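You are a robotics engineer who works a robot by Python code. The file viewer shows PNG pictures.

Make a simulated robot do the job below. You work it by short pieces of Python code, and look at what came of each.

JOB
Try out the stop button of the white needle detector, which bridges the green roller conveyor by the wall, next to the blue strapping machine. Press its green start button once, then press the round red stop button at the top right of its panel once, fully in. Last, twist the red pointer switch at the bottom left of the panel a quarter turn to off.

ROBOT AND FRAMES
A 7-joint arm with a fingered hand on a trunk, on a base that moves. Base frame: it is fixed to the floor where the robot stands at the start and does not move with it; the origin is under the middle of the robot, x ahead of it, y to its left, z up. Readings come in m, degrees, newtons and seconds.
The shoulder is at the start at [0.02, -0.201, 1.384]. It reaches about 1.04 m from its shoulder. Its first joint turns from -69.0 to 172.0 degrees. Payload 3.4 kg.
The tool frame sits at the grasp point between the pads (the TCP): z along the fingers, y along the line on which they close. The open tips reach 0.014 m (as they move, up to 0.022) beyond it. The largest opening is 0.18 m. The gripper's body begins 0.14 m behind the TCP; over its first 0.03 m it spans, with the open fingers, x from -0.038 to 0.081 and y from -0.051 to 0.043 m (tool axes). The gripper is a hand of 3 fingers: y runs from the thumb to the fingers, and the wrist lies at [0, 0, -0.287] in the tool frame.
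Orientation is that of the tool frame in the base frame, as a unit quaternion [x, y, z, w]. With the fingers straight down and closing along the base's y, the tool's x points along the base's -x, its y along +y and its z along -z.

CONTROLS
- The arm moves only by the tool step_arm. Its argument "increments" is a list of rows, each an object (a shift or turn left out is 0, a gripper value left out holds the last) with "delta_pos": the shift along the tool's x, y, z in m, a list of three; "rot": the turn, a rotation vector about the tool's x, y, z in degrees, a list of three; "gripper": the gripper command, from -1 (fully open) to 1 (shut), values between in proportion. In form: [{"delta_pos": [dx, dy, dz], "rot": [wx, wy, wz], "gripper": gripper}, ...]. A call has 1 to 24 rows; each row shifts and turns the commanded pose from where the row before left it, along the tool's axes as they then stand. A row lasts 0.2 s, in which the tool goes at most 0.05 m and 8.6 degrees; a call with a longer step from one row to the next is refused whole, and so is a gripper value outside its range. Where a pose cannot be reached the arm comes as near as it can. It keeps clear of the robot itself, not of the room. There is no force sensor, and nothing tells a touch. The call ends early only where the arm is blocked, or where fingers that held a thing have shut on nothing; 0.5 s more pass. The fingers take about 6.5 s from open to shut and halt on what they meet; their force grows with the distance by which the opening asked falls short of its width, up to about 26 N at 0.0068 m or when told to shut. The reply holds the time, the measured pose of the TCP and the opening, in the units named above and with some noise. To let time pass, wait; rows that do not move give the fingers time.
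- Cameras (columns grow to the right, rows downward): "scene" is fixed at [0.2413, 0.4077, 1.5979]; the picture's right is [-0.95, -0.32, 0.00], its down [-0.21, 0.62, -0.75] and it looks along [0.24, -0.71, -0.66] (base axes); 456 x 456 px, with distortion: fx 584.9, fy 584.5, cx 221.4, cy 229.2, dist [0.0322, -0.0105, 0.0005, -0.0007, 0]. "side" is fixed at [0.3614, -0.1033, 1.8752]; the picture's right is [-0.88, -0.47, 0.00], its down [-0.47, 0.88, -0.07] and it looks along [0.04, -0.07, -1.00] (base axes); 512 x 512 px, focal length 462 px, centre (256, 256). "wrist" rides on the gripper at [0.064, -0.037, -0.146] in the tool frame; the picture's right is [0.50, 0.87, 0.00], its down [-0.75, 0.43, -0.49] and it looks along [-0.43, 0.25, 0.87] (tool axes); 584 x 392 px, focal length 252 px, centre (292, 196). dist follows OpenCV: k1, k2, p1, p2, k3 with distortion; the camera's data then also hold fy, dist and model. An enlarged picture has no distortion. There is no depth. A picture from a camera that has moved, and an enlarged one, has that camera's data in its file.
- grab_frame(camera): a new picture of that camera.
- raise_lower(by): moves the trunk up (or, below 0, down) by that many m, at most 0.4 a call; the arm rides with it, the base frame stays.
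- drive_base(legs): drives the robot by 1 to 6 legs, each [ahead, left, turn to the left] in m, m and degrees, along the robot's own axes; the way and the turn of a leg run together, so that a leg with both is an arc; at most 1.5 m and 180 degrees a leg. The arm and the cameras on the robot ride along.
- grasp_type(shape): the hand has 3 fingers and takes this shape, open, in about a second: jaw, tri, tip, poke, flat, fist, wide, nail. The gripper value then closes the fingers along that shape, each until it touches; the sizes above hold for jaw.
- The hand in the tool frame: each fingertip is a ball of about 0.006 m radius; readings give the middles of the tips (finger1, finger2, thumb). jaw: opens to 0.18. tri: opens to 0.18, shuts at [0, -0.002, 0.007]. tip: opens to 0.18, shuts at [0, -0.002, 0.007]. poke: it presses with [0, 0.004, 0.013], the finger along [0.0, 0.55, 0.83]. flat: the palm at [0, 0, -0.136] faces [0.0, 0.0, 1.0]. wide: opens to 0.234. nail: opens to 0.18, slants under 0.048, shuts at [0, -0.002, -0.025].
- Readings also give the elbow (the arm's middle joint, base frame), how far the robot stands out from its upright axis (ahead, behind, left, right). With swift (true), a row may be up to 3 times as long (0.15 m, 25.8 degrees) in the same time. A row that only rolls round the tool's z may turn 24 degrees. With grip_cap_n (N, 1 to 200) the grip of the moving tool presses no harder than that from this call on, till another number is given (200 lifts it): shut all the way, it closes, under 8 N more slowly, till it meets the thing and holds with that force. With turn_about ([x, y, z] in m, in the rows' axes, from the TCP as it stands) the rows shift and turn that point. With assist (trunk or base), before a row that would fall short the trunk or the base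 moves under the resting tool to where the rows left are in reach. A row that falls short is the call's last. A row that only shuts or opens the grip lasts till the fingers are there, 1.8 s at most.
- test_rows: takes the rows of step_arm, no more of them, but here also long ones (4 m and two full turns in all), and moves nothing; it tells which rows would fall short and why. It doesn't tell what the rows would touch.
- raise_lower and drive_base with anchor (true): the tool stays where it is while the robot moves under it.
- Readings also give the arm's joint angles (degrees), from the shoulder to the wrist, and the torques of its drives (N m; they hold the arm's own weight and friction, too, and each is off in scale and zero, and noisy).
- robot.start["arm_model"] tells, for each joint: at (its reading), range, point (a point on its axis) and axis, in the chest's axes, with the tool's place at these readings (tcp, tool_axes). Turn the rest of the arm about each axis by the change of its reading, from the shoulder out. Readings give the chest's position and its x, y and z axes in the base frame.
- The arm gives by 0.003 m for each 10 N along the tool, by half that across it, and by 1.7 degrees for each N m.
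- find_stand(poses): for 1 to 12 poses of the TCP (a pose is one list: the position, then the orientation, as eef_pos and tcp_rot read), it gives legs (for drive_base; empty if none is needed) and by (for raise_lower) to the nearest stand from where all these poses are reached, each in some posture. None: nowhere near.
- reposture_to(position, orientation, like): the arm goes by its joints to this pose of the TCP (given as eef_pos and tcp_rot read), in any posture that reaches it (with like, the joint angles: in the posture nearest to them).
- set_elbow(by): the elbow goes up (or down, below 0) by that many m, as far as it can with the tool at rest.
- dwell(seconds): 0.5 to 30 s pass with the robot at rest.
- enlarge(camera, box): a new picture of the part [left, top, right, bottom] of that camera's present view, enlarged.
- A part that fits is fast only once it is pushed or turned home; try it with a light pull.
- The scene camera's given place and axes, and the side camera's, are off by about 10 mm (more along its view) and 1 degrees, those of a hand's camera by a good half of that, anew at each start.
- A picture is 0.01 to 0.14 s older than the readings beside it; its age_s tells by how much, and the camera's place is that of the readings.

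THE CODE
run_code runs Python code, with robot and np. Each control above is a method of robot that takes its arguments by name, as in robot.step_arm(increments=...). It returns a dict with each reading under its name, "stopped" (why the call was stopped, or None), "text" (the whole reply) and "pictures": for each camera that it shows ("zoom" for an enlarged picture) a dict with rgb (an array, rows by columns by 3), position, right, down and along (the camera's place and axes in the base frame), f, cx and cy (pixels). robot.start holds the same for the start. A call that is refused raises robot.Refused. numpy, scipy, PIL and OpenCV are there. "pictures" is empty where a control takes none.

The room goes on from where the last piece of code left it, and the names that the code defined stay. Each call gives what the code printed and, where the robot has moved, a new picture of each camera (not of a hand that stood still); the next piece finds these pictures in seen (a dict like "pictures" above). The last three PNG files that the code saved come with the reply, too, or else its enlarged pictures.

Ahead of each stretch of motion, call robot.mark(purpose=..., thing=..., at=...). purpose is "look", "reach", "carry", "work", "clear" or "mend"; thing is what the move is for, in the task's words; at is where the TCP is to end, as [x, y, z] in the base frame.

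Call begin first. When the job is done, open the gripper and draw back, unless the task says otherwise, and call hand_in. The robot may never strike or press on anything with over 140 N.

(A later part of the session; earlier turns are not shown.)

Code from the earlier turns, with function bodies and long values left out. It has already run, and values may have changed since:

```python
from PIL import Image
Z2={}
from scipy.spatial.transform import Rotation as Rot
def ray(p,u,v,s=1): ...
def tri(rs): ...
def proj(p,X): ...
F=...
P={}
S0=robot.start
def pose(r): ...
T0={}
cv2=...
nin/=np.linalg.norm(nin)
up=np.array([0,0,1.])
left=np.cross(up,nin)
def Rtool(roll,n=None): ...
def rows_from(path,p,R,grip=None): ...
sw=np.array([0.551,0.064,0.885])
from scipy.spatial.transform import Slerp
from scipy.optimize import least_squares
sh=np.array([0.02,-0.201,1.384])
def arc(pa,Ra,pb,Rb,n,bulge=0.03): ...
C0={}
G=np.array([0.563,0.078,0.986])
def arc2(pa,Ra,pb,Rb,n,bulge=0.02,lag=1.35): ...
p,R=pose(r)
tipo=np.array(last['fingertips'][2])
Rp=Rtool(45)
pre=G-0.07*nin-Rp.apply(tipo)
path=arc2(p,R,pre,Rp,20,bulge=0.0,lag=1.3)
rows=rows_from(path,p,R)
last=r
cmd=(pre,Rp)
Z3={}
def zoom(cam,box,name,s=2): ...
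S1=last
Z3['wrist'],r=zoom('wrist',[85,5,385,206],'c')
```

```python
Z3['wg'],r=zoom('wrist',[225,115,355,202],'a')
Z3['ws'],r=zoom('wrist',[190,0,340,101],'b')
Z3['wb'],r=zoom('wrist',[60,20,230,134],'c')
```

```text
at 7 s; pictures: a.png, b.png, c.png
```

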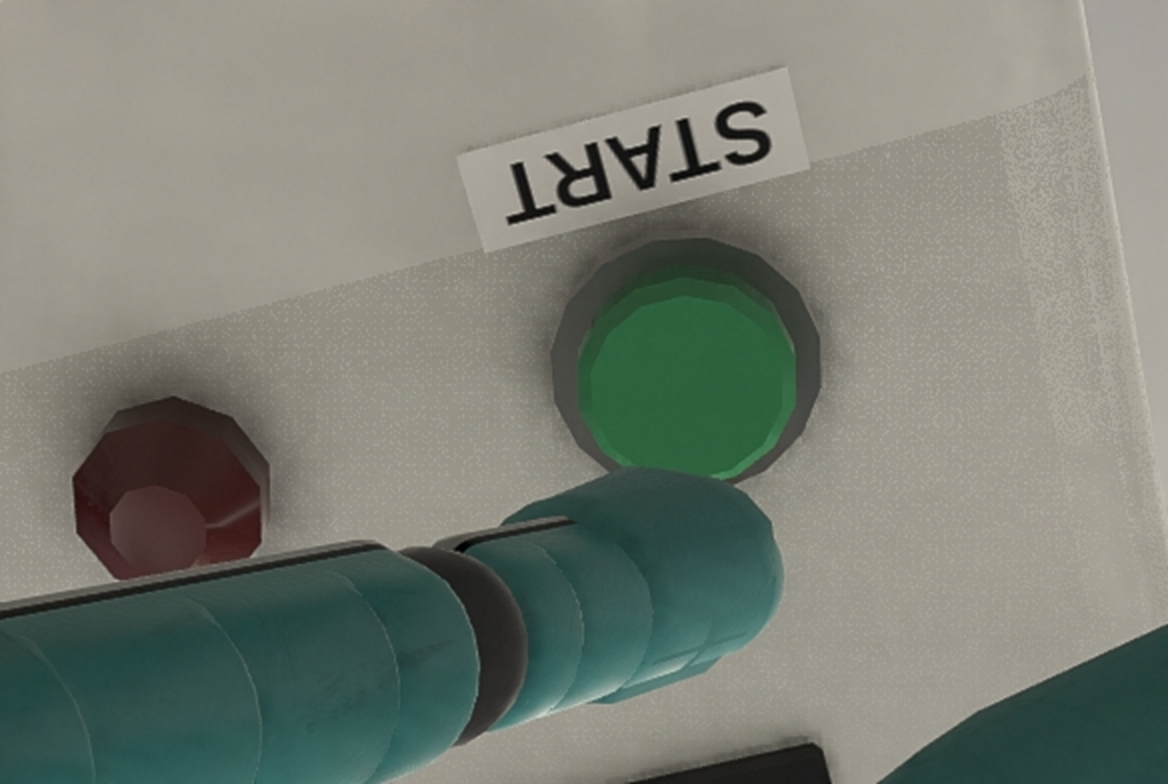

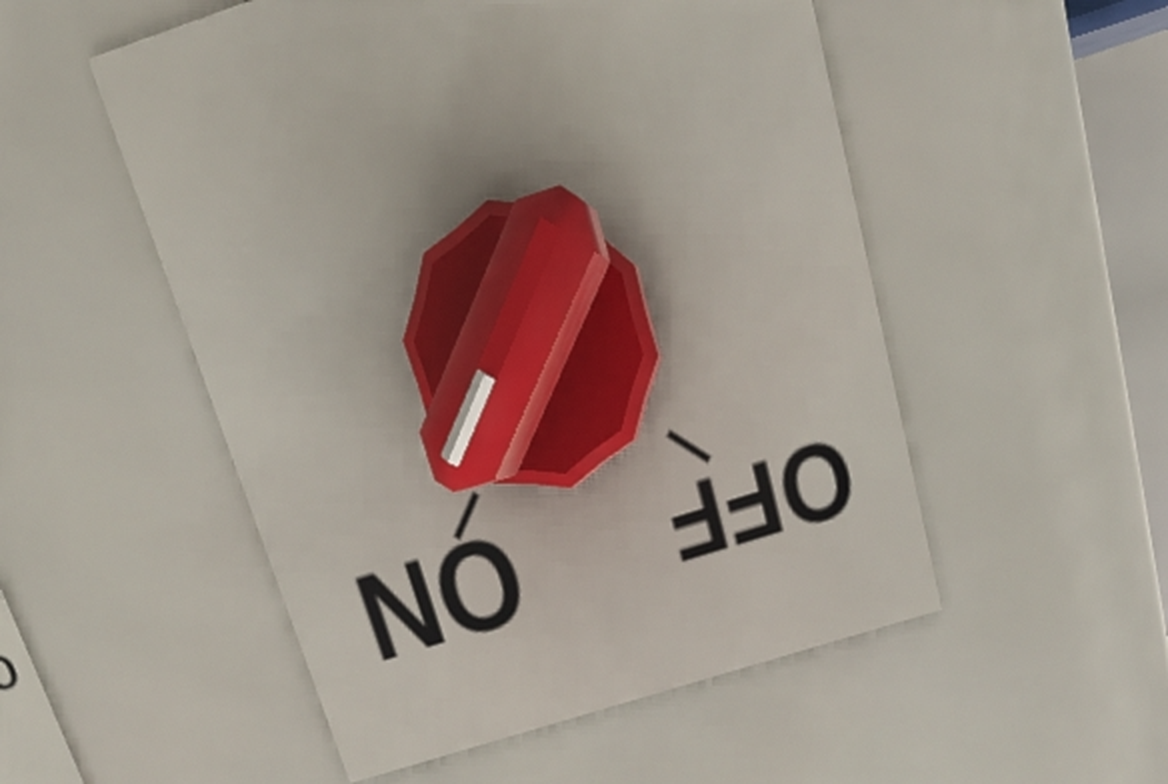

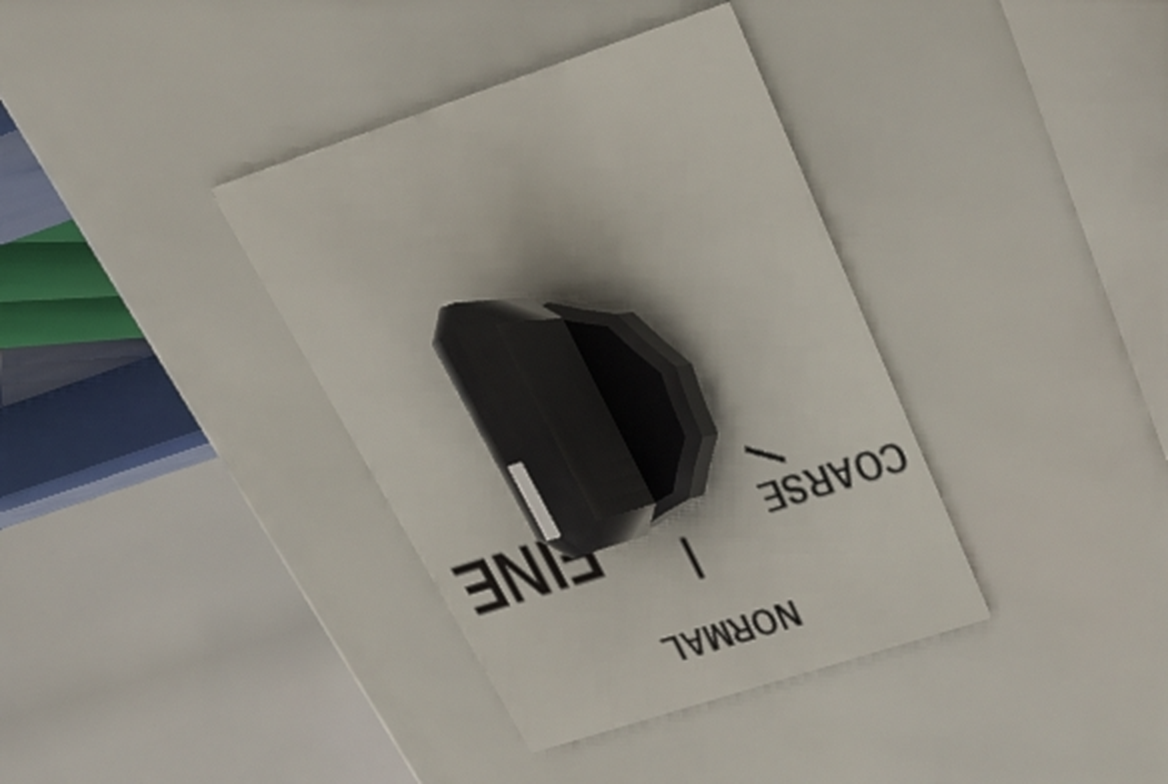

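```python
OBS=[] # (cam, pic, state, name or known point, uv, scale, sigma_m)
for k,f in F.items():
    for c,uv in f.items(): OBS.append((c,Z2[c],S0,k,uv,2,0.0008))
def add(c,pic,st,d,s=2,sig=0.0005):
    for k,uv in d.items(): OBS.append((c,pic,st,k,uv,s,sig))
add('scene',Z3['scene'],S1,dict(green=(168,418),lamp=(223,66),bmark=(442,176),rTR=(214,433),rTL=(179,846),bTL=(228,270),bBL=(302,521)))
add('side',Z3['side'],S1,dict(green=(198,600),lamp=(242,219),rmark=(476,485),rTR=(283,307),rTL=(258,724),bTL=(295,134),bBL=(403,141),rBR=(392,306)))
add('wrist',Z3['wg'],S1,dict(green=(687,385),lamp=(157,530)))
add('wrist',Z3['ws'],S1,dict(rBR=(90,59),rTL=(942,609),rTR=(352,782),rmark=(466,418)))
add('wrist',Z3['wb'],S1,dict(bBR=(213,189),bBL=(730,2),bTL=(991,616),bTR=(533,751),bmark=(529,502)))
def addtip(c,pic,st,i,uv,s,sig=0.0012):
    p,R=pose(st);OBS.append((c,pic,st,p+R.apply(st['fingertips'][i]),uv,s,sig))
addtip('scene',Z3['scene'],S1,2,(690,428),2);addtip('side',Z3['side'],S1,2,(648,630),2);addtip('wrist',Z3['wg'],S1,2,(703,572),2)
addtip('wrist',T0[1][0],S0,1,(353,153),1);addtip('wrist',T0[0][0],S0,0,(322,195),1,0.002);addtip('wrist',T0[2][0],S0,2,(425,210),1,0.002)
for i,uv in [(1,(51,256)),(2,(261,166)),(0,(382,305))]: addtip('scene',C0['scene'],S0,i,uv,1,0.002)
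for i,uv in [(1,(67,238)),(0,(413,414))]: addtip('side',C0['side'],S0,i,uv,1,0.002)
cams=['scene','side','wrist']
def fix(c,pic,st,E):
    e=E[cams.index(c)];q=dict(pic)
    M=np.c_[pic['right'],pic['down'],pic['along']]
    q['position']=pic['position']+M@e[:3]
    M2=M@Rot.from_rotvec(e[3:]).as_matrix();q['right'],q['down'],q['along']=M2.T
    return q
def BA(verbose=True):
    names=sorted({o[3] for o in OBS if isinstance(o[3],str)})
    def res(x):
        E=x[:18].reshape(3,6);X=dict(zip(names,x[18:].reshape(-1,3)));out=[]
        for c,pic,st,k,uv,s,sig in OBS:
            q=fix(c,pic,st,E);Y=X[k] if isinstance(k,str) else k
            z=(Y-q['position'])@q['along']
            out+=list((proj(q,Y)-np.array(uv)/s)*z/q['f']/sig)
        out+=list((E/np.array([[.008]*3+[.015]*3]*2+[[.005]*3+[.009]*3])).ravel())
        return np.array(out)
    x0=np.r_[np.zeros(18),np.concatenate([P.get(k,sw) for k in names])]
    s=least_squares(res,x0,loss='soft_l1',x_scale=0.001)
    E=s.x[:18].reshape(3,6);X=dict(zip(names,s.x[18:].reshape(-1,3)))
    rr=res(s.x)
    if verbose:
        for o,e in zip(OBS,rr[:-18].reshape(-1,2)):
            if np.abs(e).max()>1: print(o[0],o[3],e)
    return E,X
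E,X=BA();print(E)
pts=np.array([X[k] for k in ['bTR','bTL','bBL','bBR','rTR','rBR','rTL','rBL']])
c=pts.mean(0);u,s,vh=np.linalg.svd(pts-c);print(s,vh)
for k,v in X.items(): print(k,v,np.array([v@nin,v@left,v[2]]))
p,R=pose(S1);t=p+R.apply(S1['fingertips'][2]);print('tip',t@nin,t@left,t[2])
```

```text
wrist lamp [ 2.3262 -0.2581]
wrist bTR [-0.3003 -1.4761]
scene bTR [ 0.1535 -1.6395]
scene rTL [0.2025 1.065 ]
scene bBL [0.3694 1.2303]
wrist [ 0.4348 -0.4835  1.1605] [0.0611 1.327 ]
wrist [ 0.2691 -0.4838  1.1605] [1.0807 0.1524]
scene [ 0.2691 -0.4838  1.1605] [-1.0159  0.061 ]
side [ 0.4348 -0.4835  1.1605] [ 1.0756 -0.2363]
[[ 0.0021 -0.0027 -0.0138  0.0099  0.0086 -0.0053]
 [-0.0015  0.0004  0.0043  0.0117  0.0015 -0.0128]
 [-0.0072  0.0014 -0.0068 -0.0034 -0.0068 -0.0011]]
[0.1722 0.0981 0.0003] [[-0.4476  0.8943 -0.0013]
 [ 0.0066  0.0047  1.    ]
 [ 0.8942  0.4475 -0.008 ]]
bBL [0.6048 0.0071 0.8561] [ 0.5468 -0.2585  0.8561]
bBR [ 0.6359 -0.0549  0.8561] [ 0.5476 -0.3279  0.8561]
bTL [0.6051 0.0076 0.9252] [ 0.5473 -0.2582  0.9252]
bTR [ 0.6362 -0.0546  0.9257] [ 0.5481 -0.3278  0.9257]
bmark [ 0.5965 -0.0361  0.8976] [ 0.5204 -0.2937  0.8976]
green [0.5649 0.0711 0.9902] [ 0.539  -0.1835  0.9902]
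lamp [0.5889 0.0158 0.9903] [ 0.5363 -0.2437  0.9903]
rBL [0.5598 0.0967 0.8562] [ 0.5456 -0.1582  0.8562]
rBR [0.5914 0.0343 0.8557] [ 0.5467 -0.2282  0.8557]
rTL [0.5606 0.0969 0.9253] [ 0.5464 -0.1584  0.9253]
rTR [0.5918 0.0344 0.9252] [ 0.5471 -0.2283  0.9252]
rmark [0.5539 0.0489 0.8953] [ 0.5194 -0.1986  0.8953]
stop [ 0.6185 -0.0361  0.9906] [ 0.5402 -0.3034  0.9906]
tip 0.46997935072863445 -0.18122377552354904 0.9790753619757407
at 7 s; pictures: none, as the robot has not moved
```

```python
nin=np.array([0.8942,0.4475,0]);nin/=np.linalg.norm(nin);left=np.cross(up,nin)
Rp=Rtool(45);tipo=np.array([-0.0004,-0.0004,0.0068])
def at_btn(B,d): return B+(d-0.006)*nin-Rp.apply(tipo)
def go(path,grip=None,**kw):
    global cmd,last
    rows=rows_from(path,*cmd,grip)
    r=robot.step_arm(increments=rows,**kw);last=r;cmd=path[-1];print(r['text'])
    p,R=pose(r);print('pos err (n,l,z)',np.array([nin,left,up])@(p-cmd[0]),'rot err',(cmd[1].inv()*R).as_rotvec(degrees=True))
    return r
def tiprel(B,i=2):
    p,R=pose(last);return np.array([nin,left,up])@(p+R.apply(last['fingertips'][i])-B)
G=X['green'];ST=X['stop']
robot.mark(purpose='work',thing='green start button',at=at_btn(G,0.005).tolist())
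r=go([(at_btn(G,d),Rp) for d in [-0.035,-0.015,-0.006,-0.002,0.001,0.003,0.005]])
print(tiprel(G))
Z4={}
Z4['scene'],_=zoom('scene',[15,290,135,410],'a')
Z4['side'],_=zoom('side',[85,255,171,341],'b')
Z4['wrist'],_=zoom('wrist',[190,120,400,261],'c')
```

```text
time: 8.8
eef_pos: [0.5556, 0.0681, 0.9901]
tcp_rot: [0.114, 0.697, 0.412, 0.575]
opening: 0.0
shape: poke
fingertips: [[0.0145, 0.0078, -0.0462], [-0.0148, 0.0084, -0.0473], [-0.0007, 0.0013, 0.0067]]
joint angles: [-14.3, -5.3, -23.6, 96.8, -50.3, 5.8, -5.4]
joint torques: [7.69, -7.38, -2.1, 8.99, -0.65, 1.0, -0.13]
elbow: [-0.0495, -0.1539, 1.008]
joints allow a turn about the tool's z of: [170.0, -40.0]
trunk travel left (down, up): [-0.489, 0.053]
robot x, y, heading: [0.0009, -0.002, 0.1]
stands out: [0.573, 0.289, 0.269, 0.268]
chest position: [0.0021, -0.003, 1.3831]
chest axes: [[1.0, -0.0001, -0.0019], [0.0001, 1.0, 0.0023], [0.0019, -0.0023, 1.0]]
pos err (n,l,z) [-0.0018  0.0009 -0.0001] rot err [ 0.115  -0.2416 -0.0888]
[-0.0029  0.0018  0.0013]
at 11 s; pictures: scene, wrist, side, a.png, b.png, c.png
```

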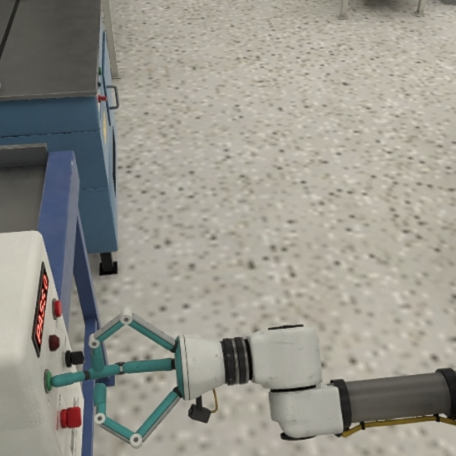

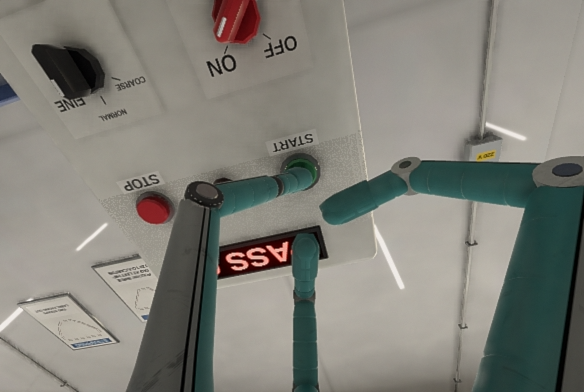

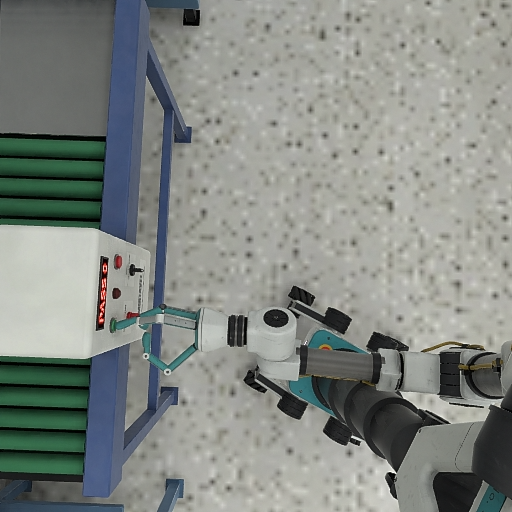

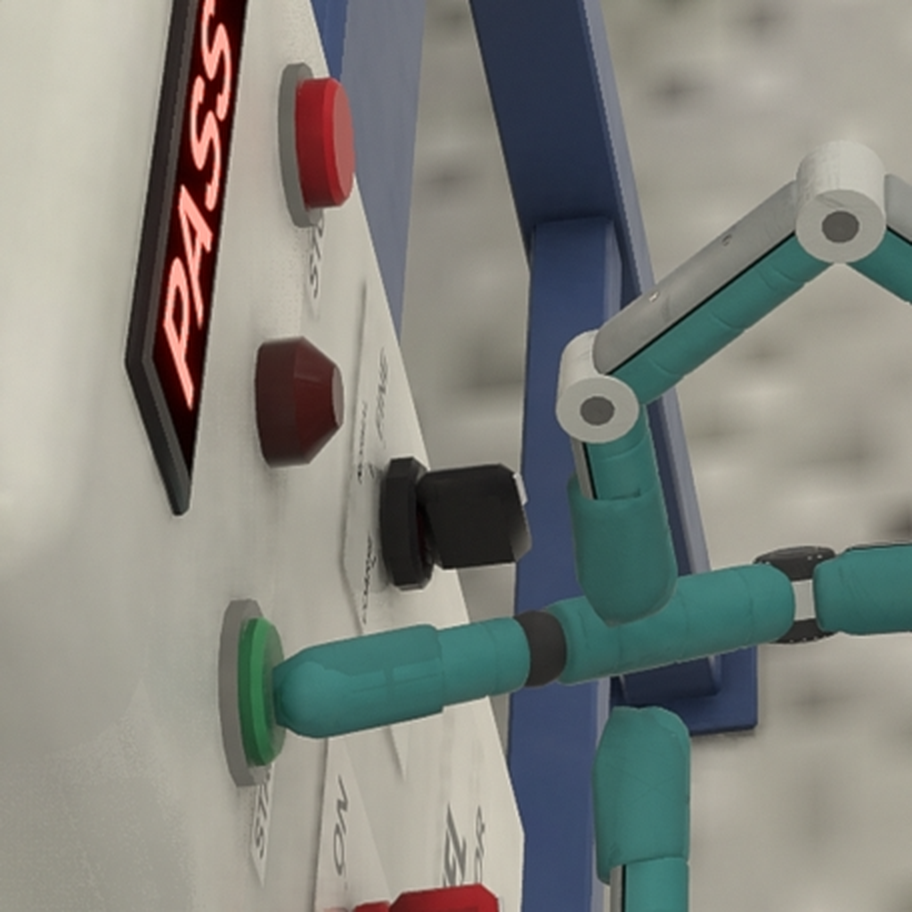

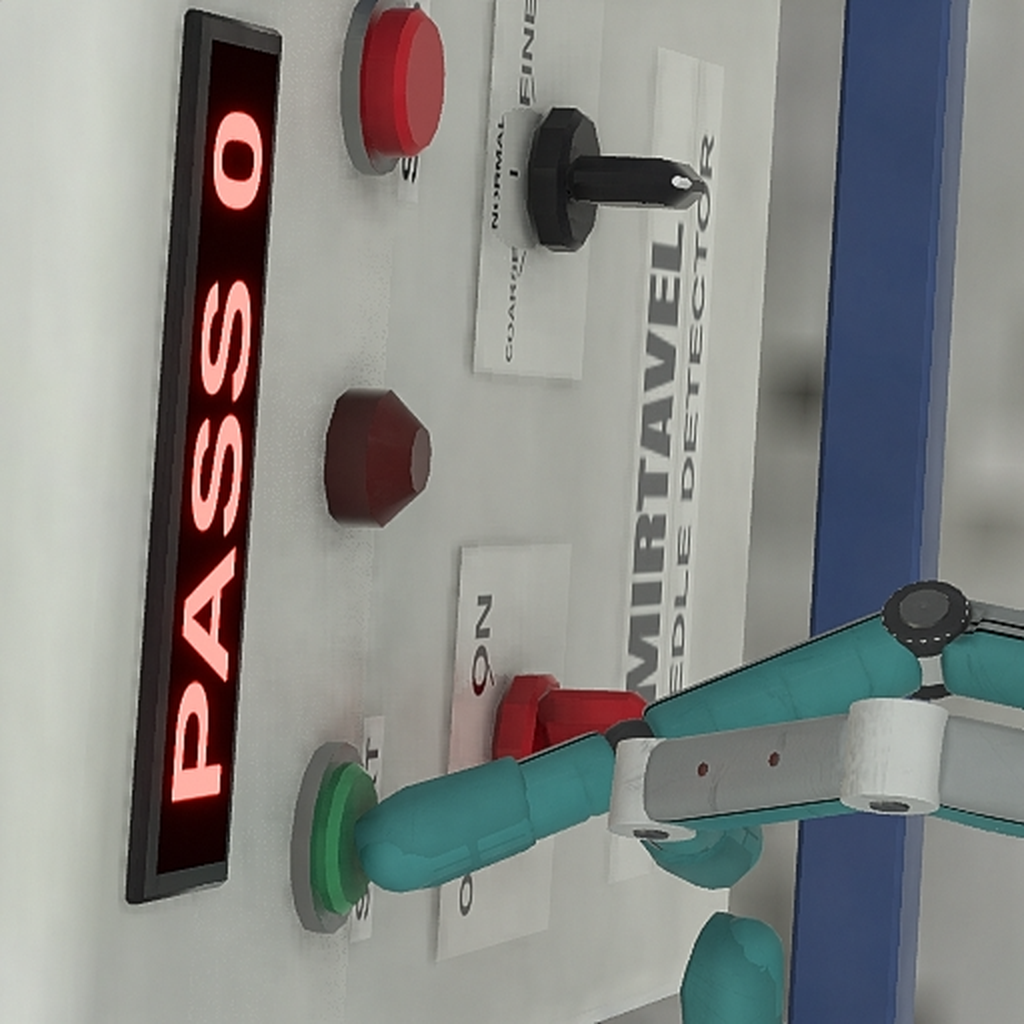

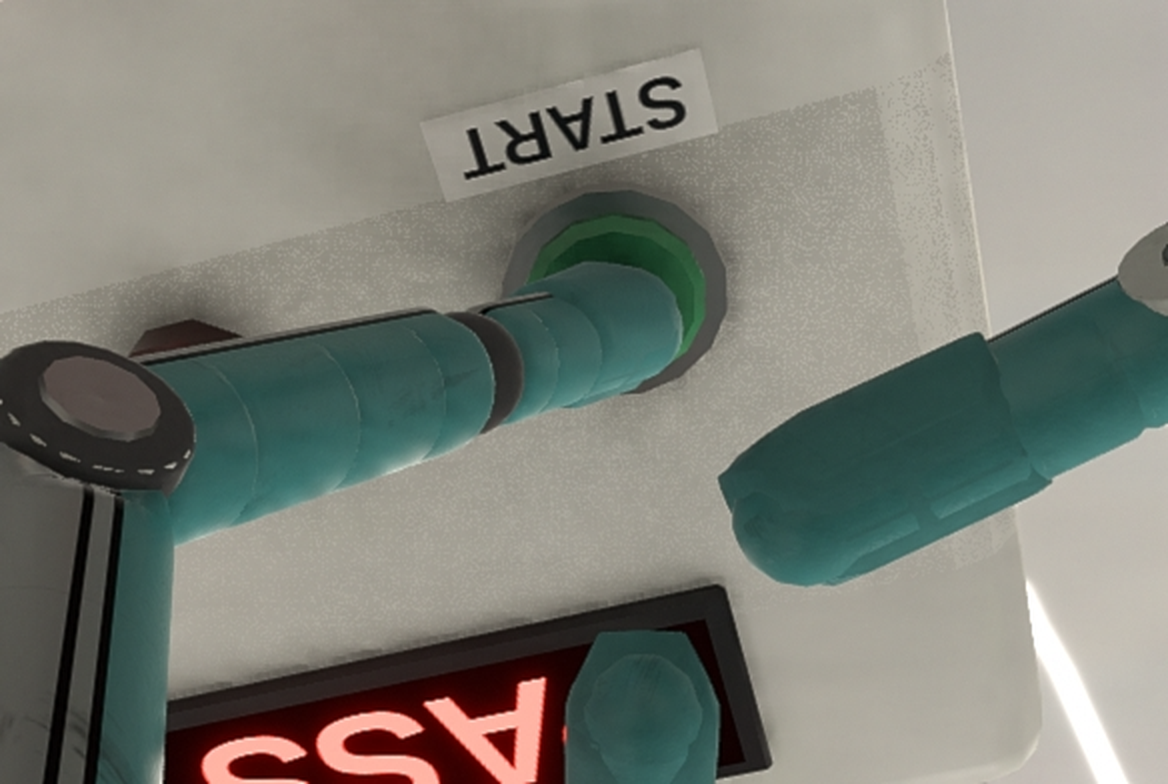

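```python
robot.mark(purpose='work',thing='green start button',at=at_btn(G,0.007).tolist())
r=go([(at_btn(G,d),Rp) for d in [0.006,0.007]])
print(tiprel(G))
Z5={}
Z5['scene'],_=zoom('scene',[15,290,135,410],'a')
Z5['side'],_=zoom('side',[85,255,171,341],'b')
def crop(c,pic,B,half=0.022,n=400):
    q=fix(c,pic,None,E);uv=proj(q,B);h=half*q['f']/((B-q['position'])@q['along']);s=n/2/h
    M=np.array([[s,0,n/2-s*uv[0]],[0,s,n/2-s*uv[1]]]);im=cv2.warpAffine(pic['rgb'],M,(n,n),flags=cv2.INTER_CUBIC)
    return im
Image.fromarray(np.hstack([np.vstack([crop(c,z[c],G) for z in (Z3,Z4,Z5)]) for c in ('scene','side')])).save('c.png')
```

```text
time: 12.8
eef_pos: [0.5554, 0.0683, 0.9904]
tcp_rot: [0.114, 0.697, 0.412, 0.575]
opening: 0.0
shape: poke
fingertips: [[0.0145, 0.0078, -0.0462], [-0.0148, 0.0084, -0.0473], [0.0002, 0.0001, 0.0066]]
joint angles: [-14.3, -5.4, -23.6, 96.7, -50.4, 5.7, -5.5]
joint torques: [8.81, -7.0, -2.73, 8.33, -0.68, 0.85, -0.05]
elbow: [-0.0435, -0.1545, 1.0094]
joints allow a turn about the tool's z of: [170.0, -40.0]
trunk travel left (down, up): [-0.489, 0.053]
robot x, y, heading: [0.0009, -0.002, 0.1]
stands out: [0.573, 0.289, 0.269, 0.269]
chest position: [0.0018, -0.0031, 1.3832]
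chest axes: [[1.0, 0.0, -0.0014], [0.0, 1.0, 0.003], [0.0014, -0.003, 1.0]]
pos err (n,l,z) [-0.0039  0.0011  0.0002] rot err [ 0.115  -0.2416 -0.0888]
[-0.0031  0.0019  0.0001]
at 14 s; pictures: scene, wrist, side, a.png, b.png, c.png
```

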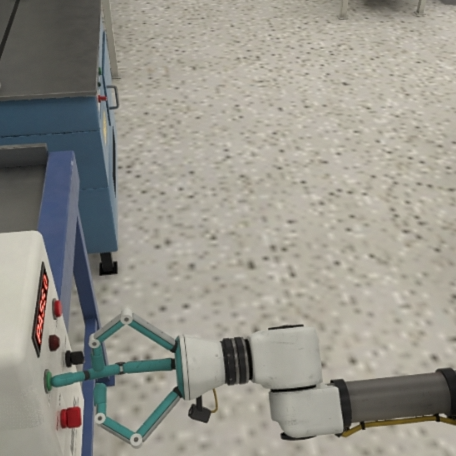

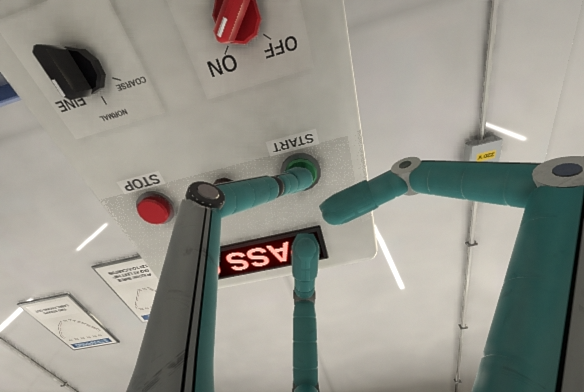

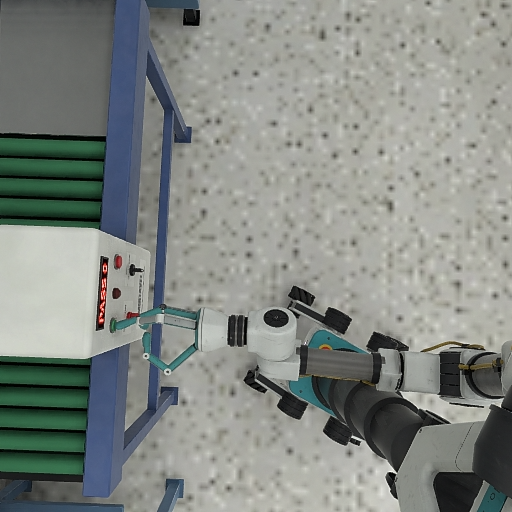

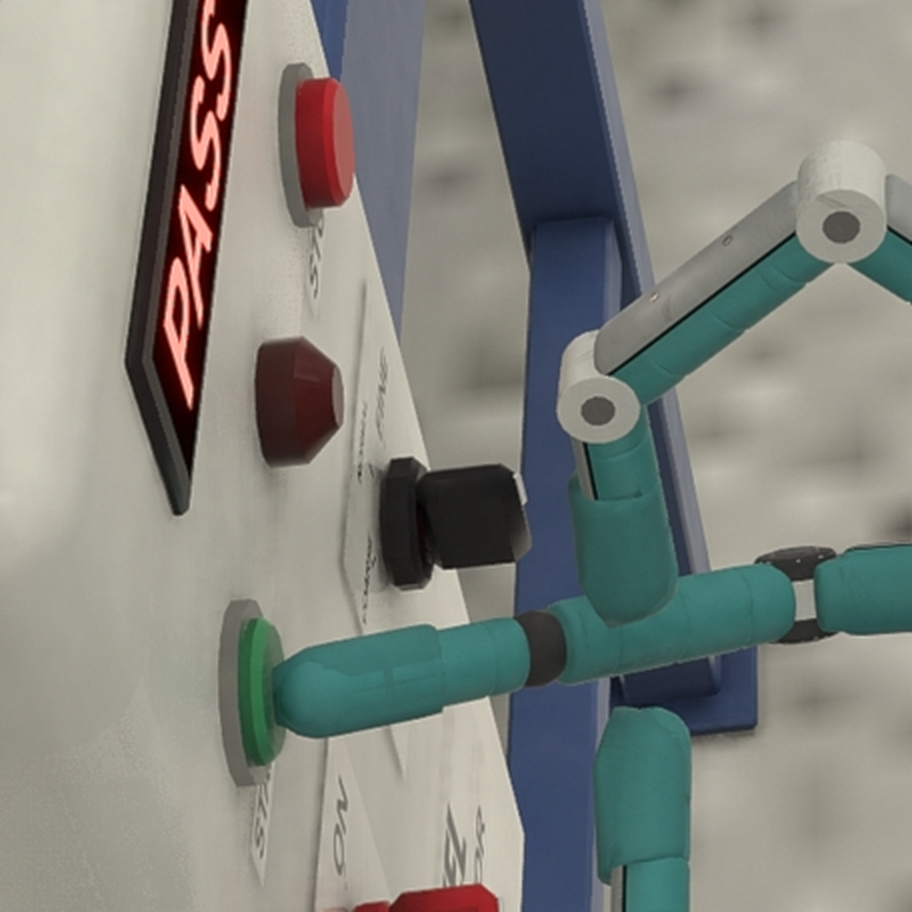

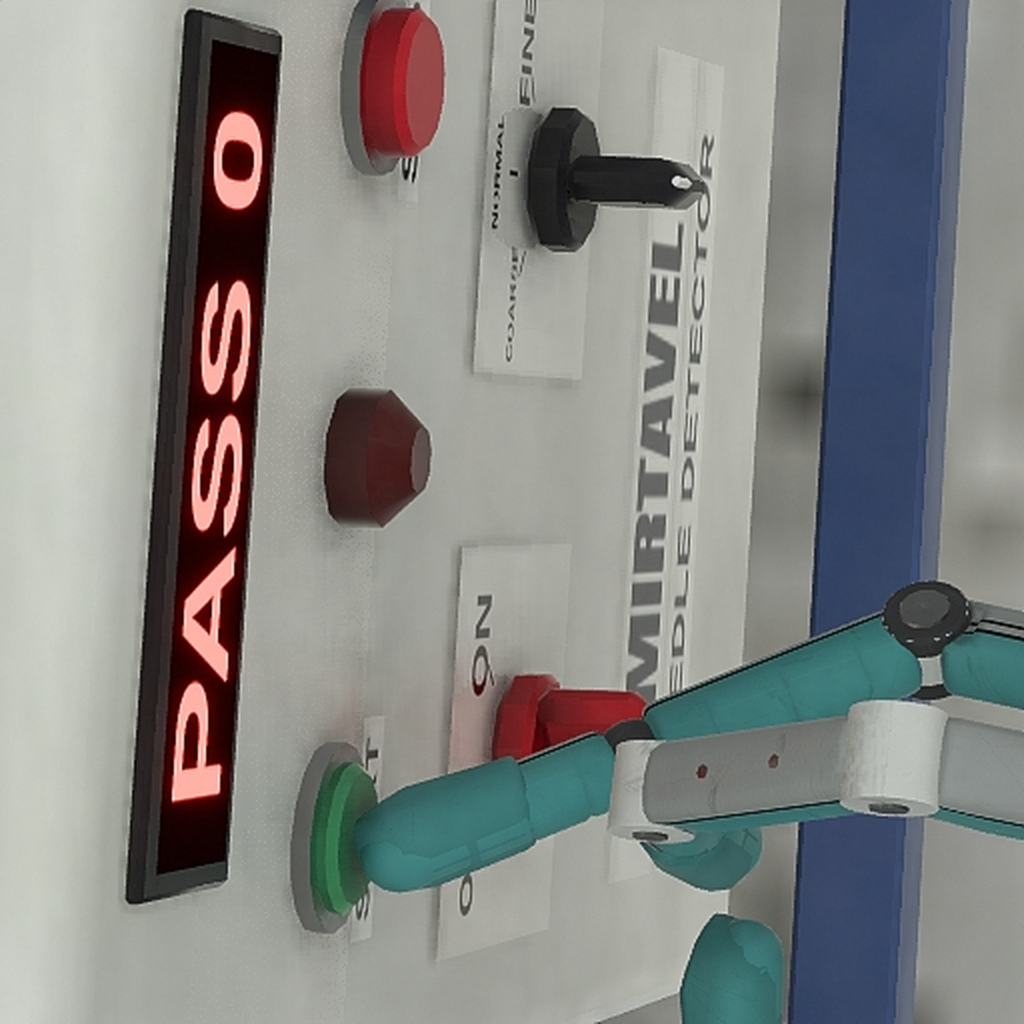

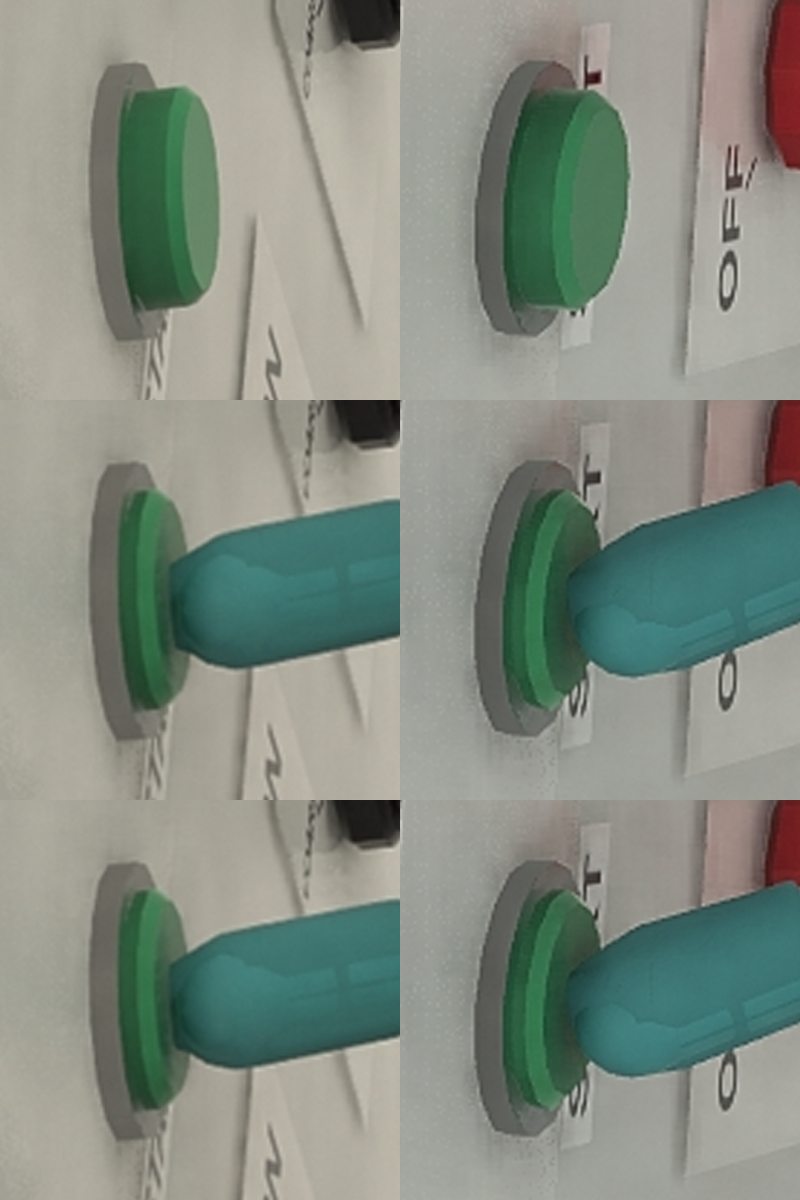

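```python
print(proj(fix('wrist',seen['wrist'],None,E),ST))
def along_path(A,B,ts,ds): return [(at_btn(A+(B-A)*t,d),Rp) for t,d in zip(ts,ds)]
path=along_path(G,ST,[0,0.02,0.2,0.5,0.8,0.97,1],[-0.003,-0.015,-0.024,-0.027,-0.024,-0.017,-0.011])
t=robot.test_rows(increments=rows_from(path+[(at_btn(ST,0.007),Rp)],*cmd));print(t['text'])
assert 'every row is in reach' in t['text']
robot.mark(purpose='reach',thing='round red stop button',at=path[-1][0].tolist())
r=go(path);print(tiprel(ST));S2=last
Z6={}
Z6['scene'],_=zoom('scene',[15,280,135,400],'a')
Z6['side'],_=zoom('side',[85,245,175,335],'b')
Z6['wrist'],_=zoom('wrist',[220,0,520,201],'c')
```

```text
[152.5157 212.6104]
every row is in reach
fingertips at the last pose, as now bent (base frame): [[0.565, -0.044, 0.986], [0.573, -0.062, 1.006], [0.621, -0.034, 0.991]]
time: 19.2
eef_pos: [0.5984, -0.0459, 0.9906]
tcp_rot: [0.114, 0.697, 0.412, 0.575]
opening: 0.0
shape: poke
fingertips: [[0.0145, 0.0078, -0.0462], [-0.0148, 0.0084, -0.0473], [0.0002, 0.0001, 0.0066]]
joint angles: [-8.8, 9.7, -20.2, 97.1, -42.5, 7.2, 3.0]
joint torques: [6.59, 0.37, 1.89, 8.5, -0.6, 0.58, -0.19]
elbow: [-0.0097, -0.2559, 1.005]
joints allow a turn about the tool's z of: [260.0, -200.0]
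trunk travel left (down, up): [-0.489, 0.053]
robot x, y, heading: [0.0009, -0.002, 0.1]
stands out: [0.615, 0.288, 0.269, 0.327]
chest position: [0.0032, -0.0039, 1.3833]
chest axes: [[1.0, 0.0, -0.0027], [0.0, 1.0, 0.0031], [0.0027, -0.0031, 1.0]]
pos err (n,l,z) [ 0.0014 -0.0003  0.    ] rot err [ 0.115  -0.2416 -0.0888]
[-0.0158  0.0004 -0.0001]
at 22 s; pictures: scene, wrist, side, a.png, b.png, c.png
```

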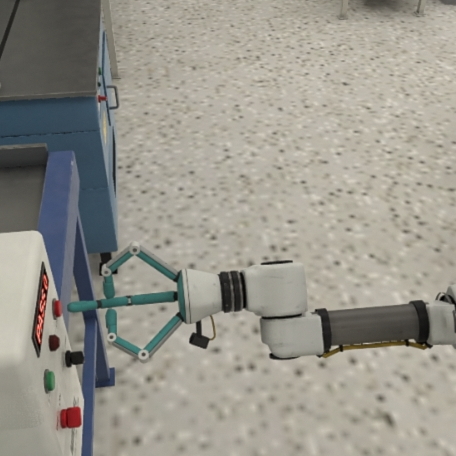

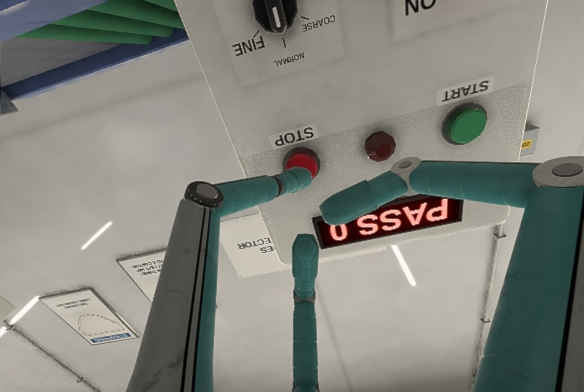

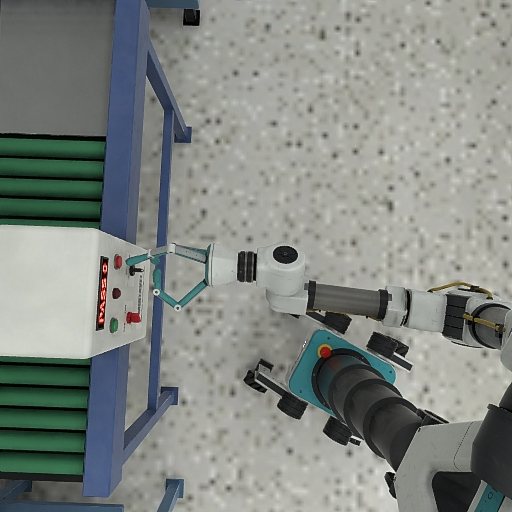

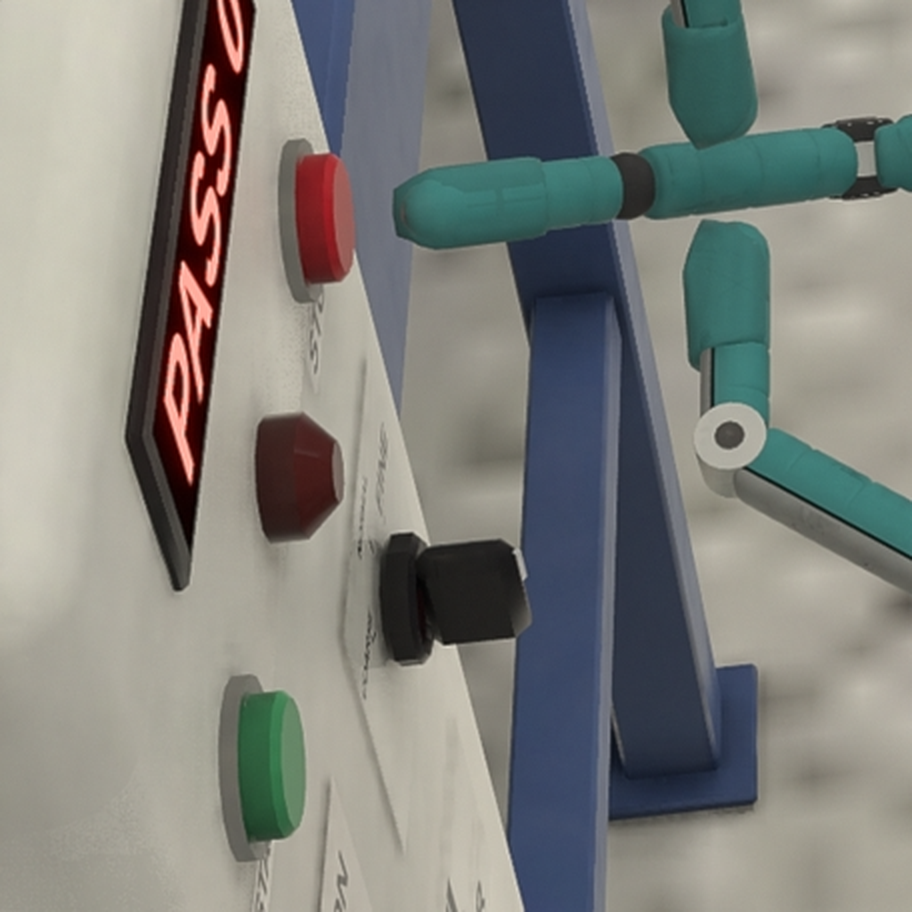

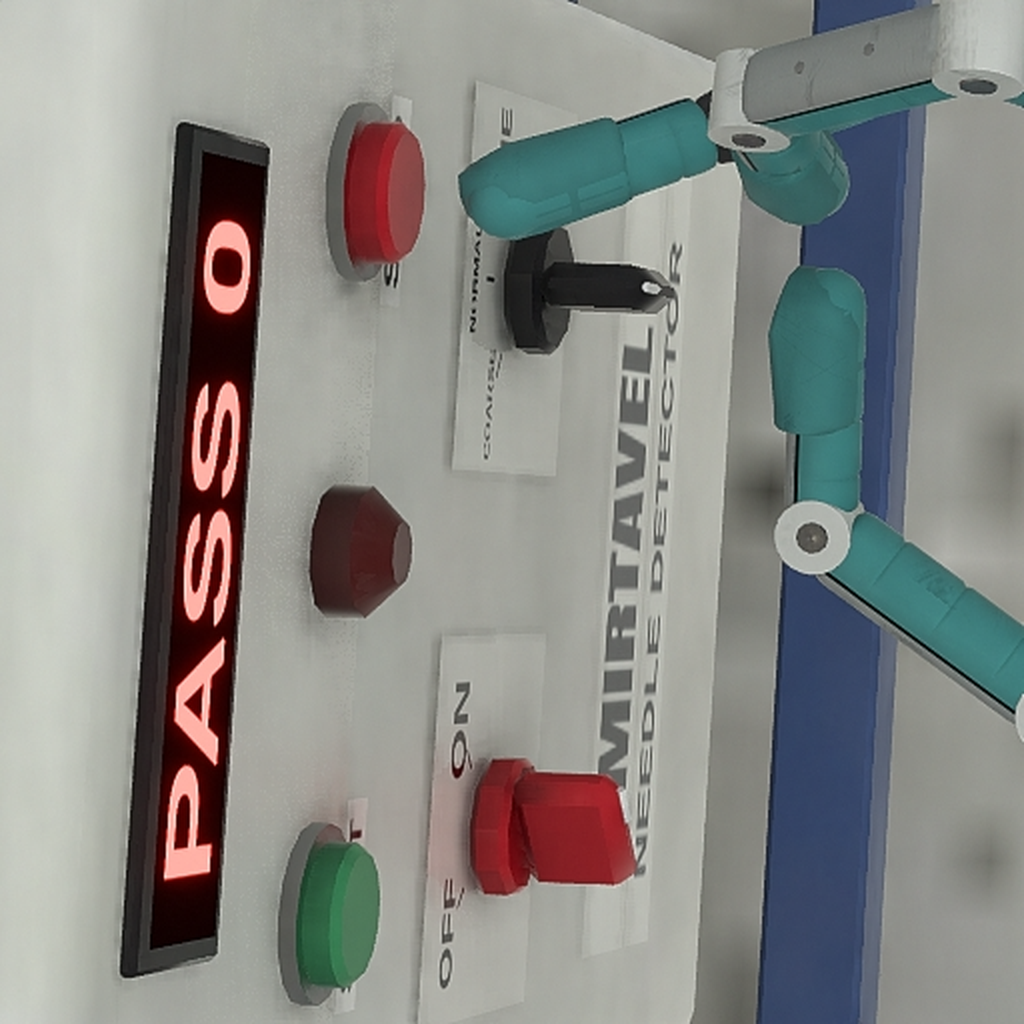

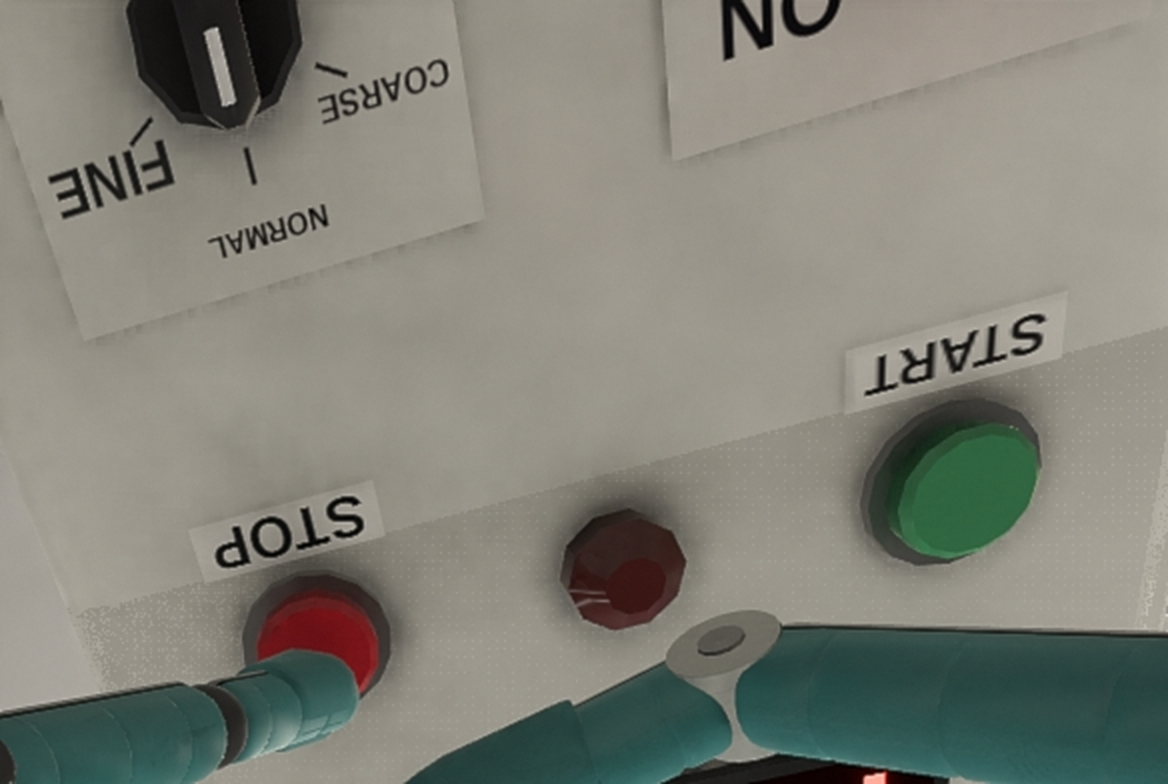

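```python
robot.mark(purpose='work',thing='round red stop button',at=at_btn(ST,0.007).tolist())
r=go([(at_btn(ST,d),Rp) for d in [-0.005,-0.002,0.001,0.003,0.005,0.007]])
print(tiprel(ST))
Z7={}
Z7['scene'],_=zoom('scene',[15,280,135,400],'a')
Z7['side'],_=zoom('side',[85,245,175,335],'b')
Image.fromarray(np.hstack([np.vstack([crop(c,z[c],ST) for z in (Z6,Z7)]) for c in ('scene','side')])).save('c.png')
```

```text
time: 24.2
eef_pos: [0.61, -0.0406, 0.9895]
tcp_rot: [0.114, 0.697, 0.412, 0.575]
opening: 0.0
shape: poke
fingertips: [[0.0145, 0.0078, -0.0462], [-0.0148, 0.0084, -0.0473], [-0.0006, 0.001, 0.0073]]
joint angles: [-6.8, 8.9, -20.8, 95.1, -42.4, 6.7, 2.8]
joint torques: [11.47, -1.76, 0.2, 9.42, -0.81, 1.22, -0.12]
elbow: [0.0061, -0.2491, 1.0002]
joints allow a turn about the tool's z of: [250.0, -200.0]
trunk travel left (down, up): [-0.489, 0.053]
robot x, y, heading: [0.0008, -0.0021, 0.1]
stands out: [0.626, 0.288, 0.269, 0.322]
chest position: [0.0009, -0.0053, 1.3839]
chest axes: [[1.0, -0.0003, -0.0019], [0.0003, 1.0, 0.0039], [0.0019, -0.0039, 1.0]]
pos err (n,l,z) [-0.0038 -0.0008 -0.0011] rot err [ 0.115  -0.2416 -0.0888]
[-0.0023  0.0001  0.    ]
at 24 s; pictures: scene, wrist, side, a.png, b.png, c.png
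```

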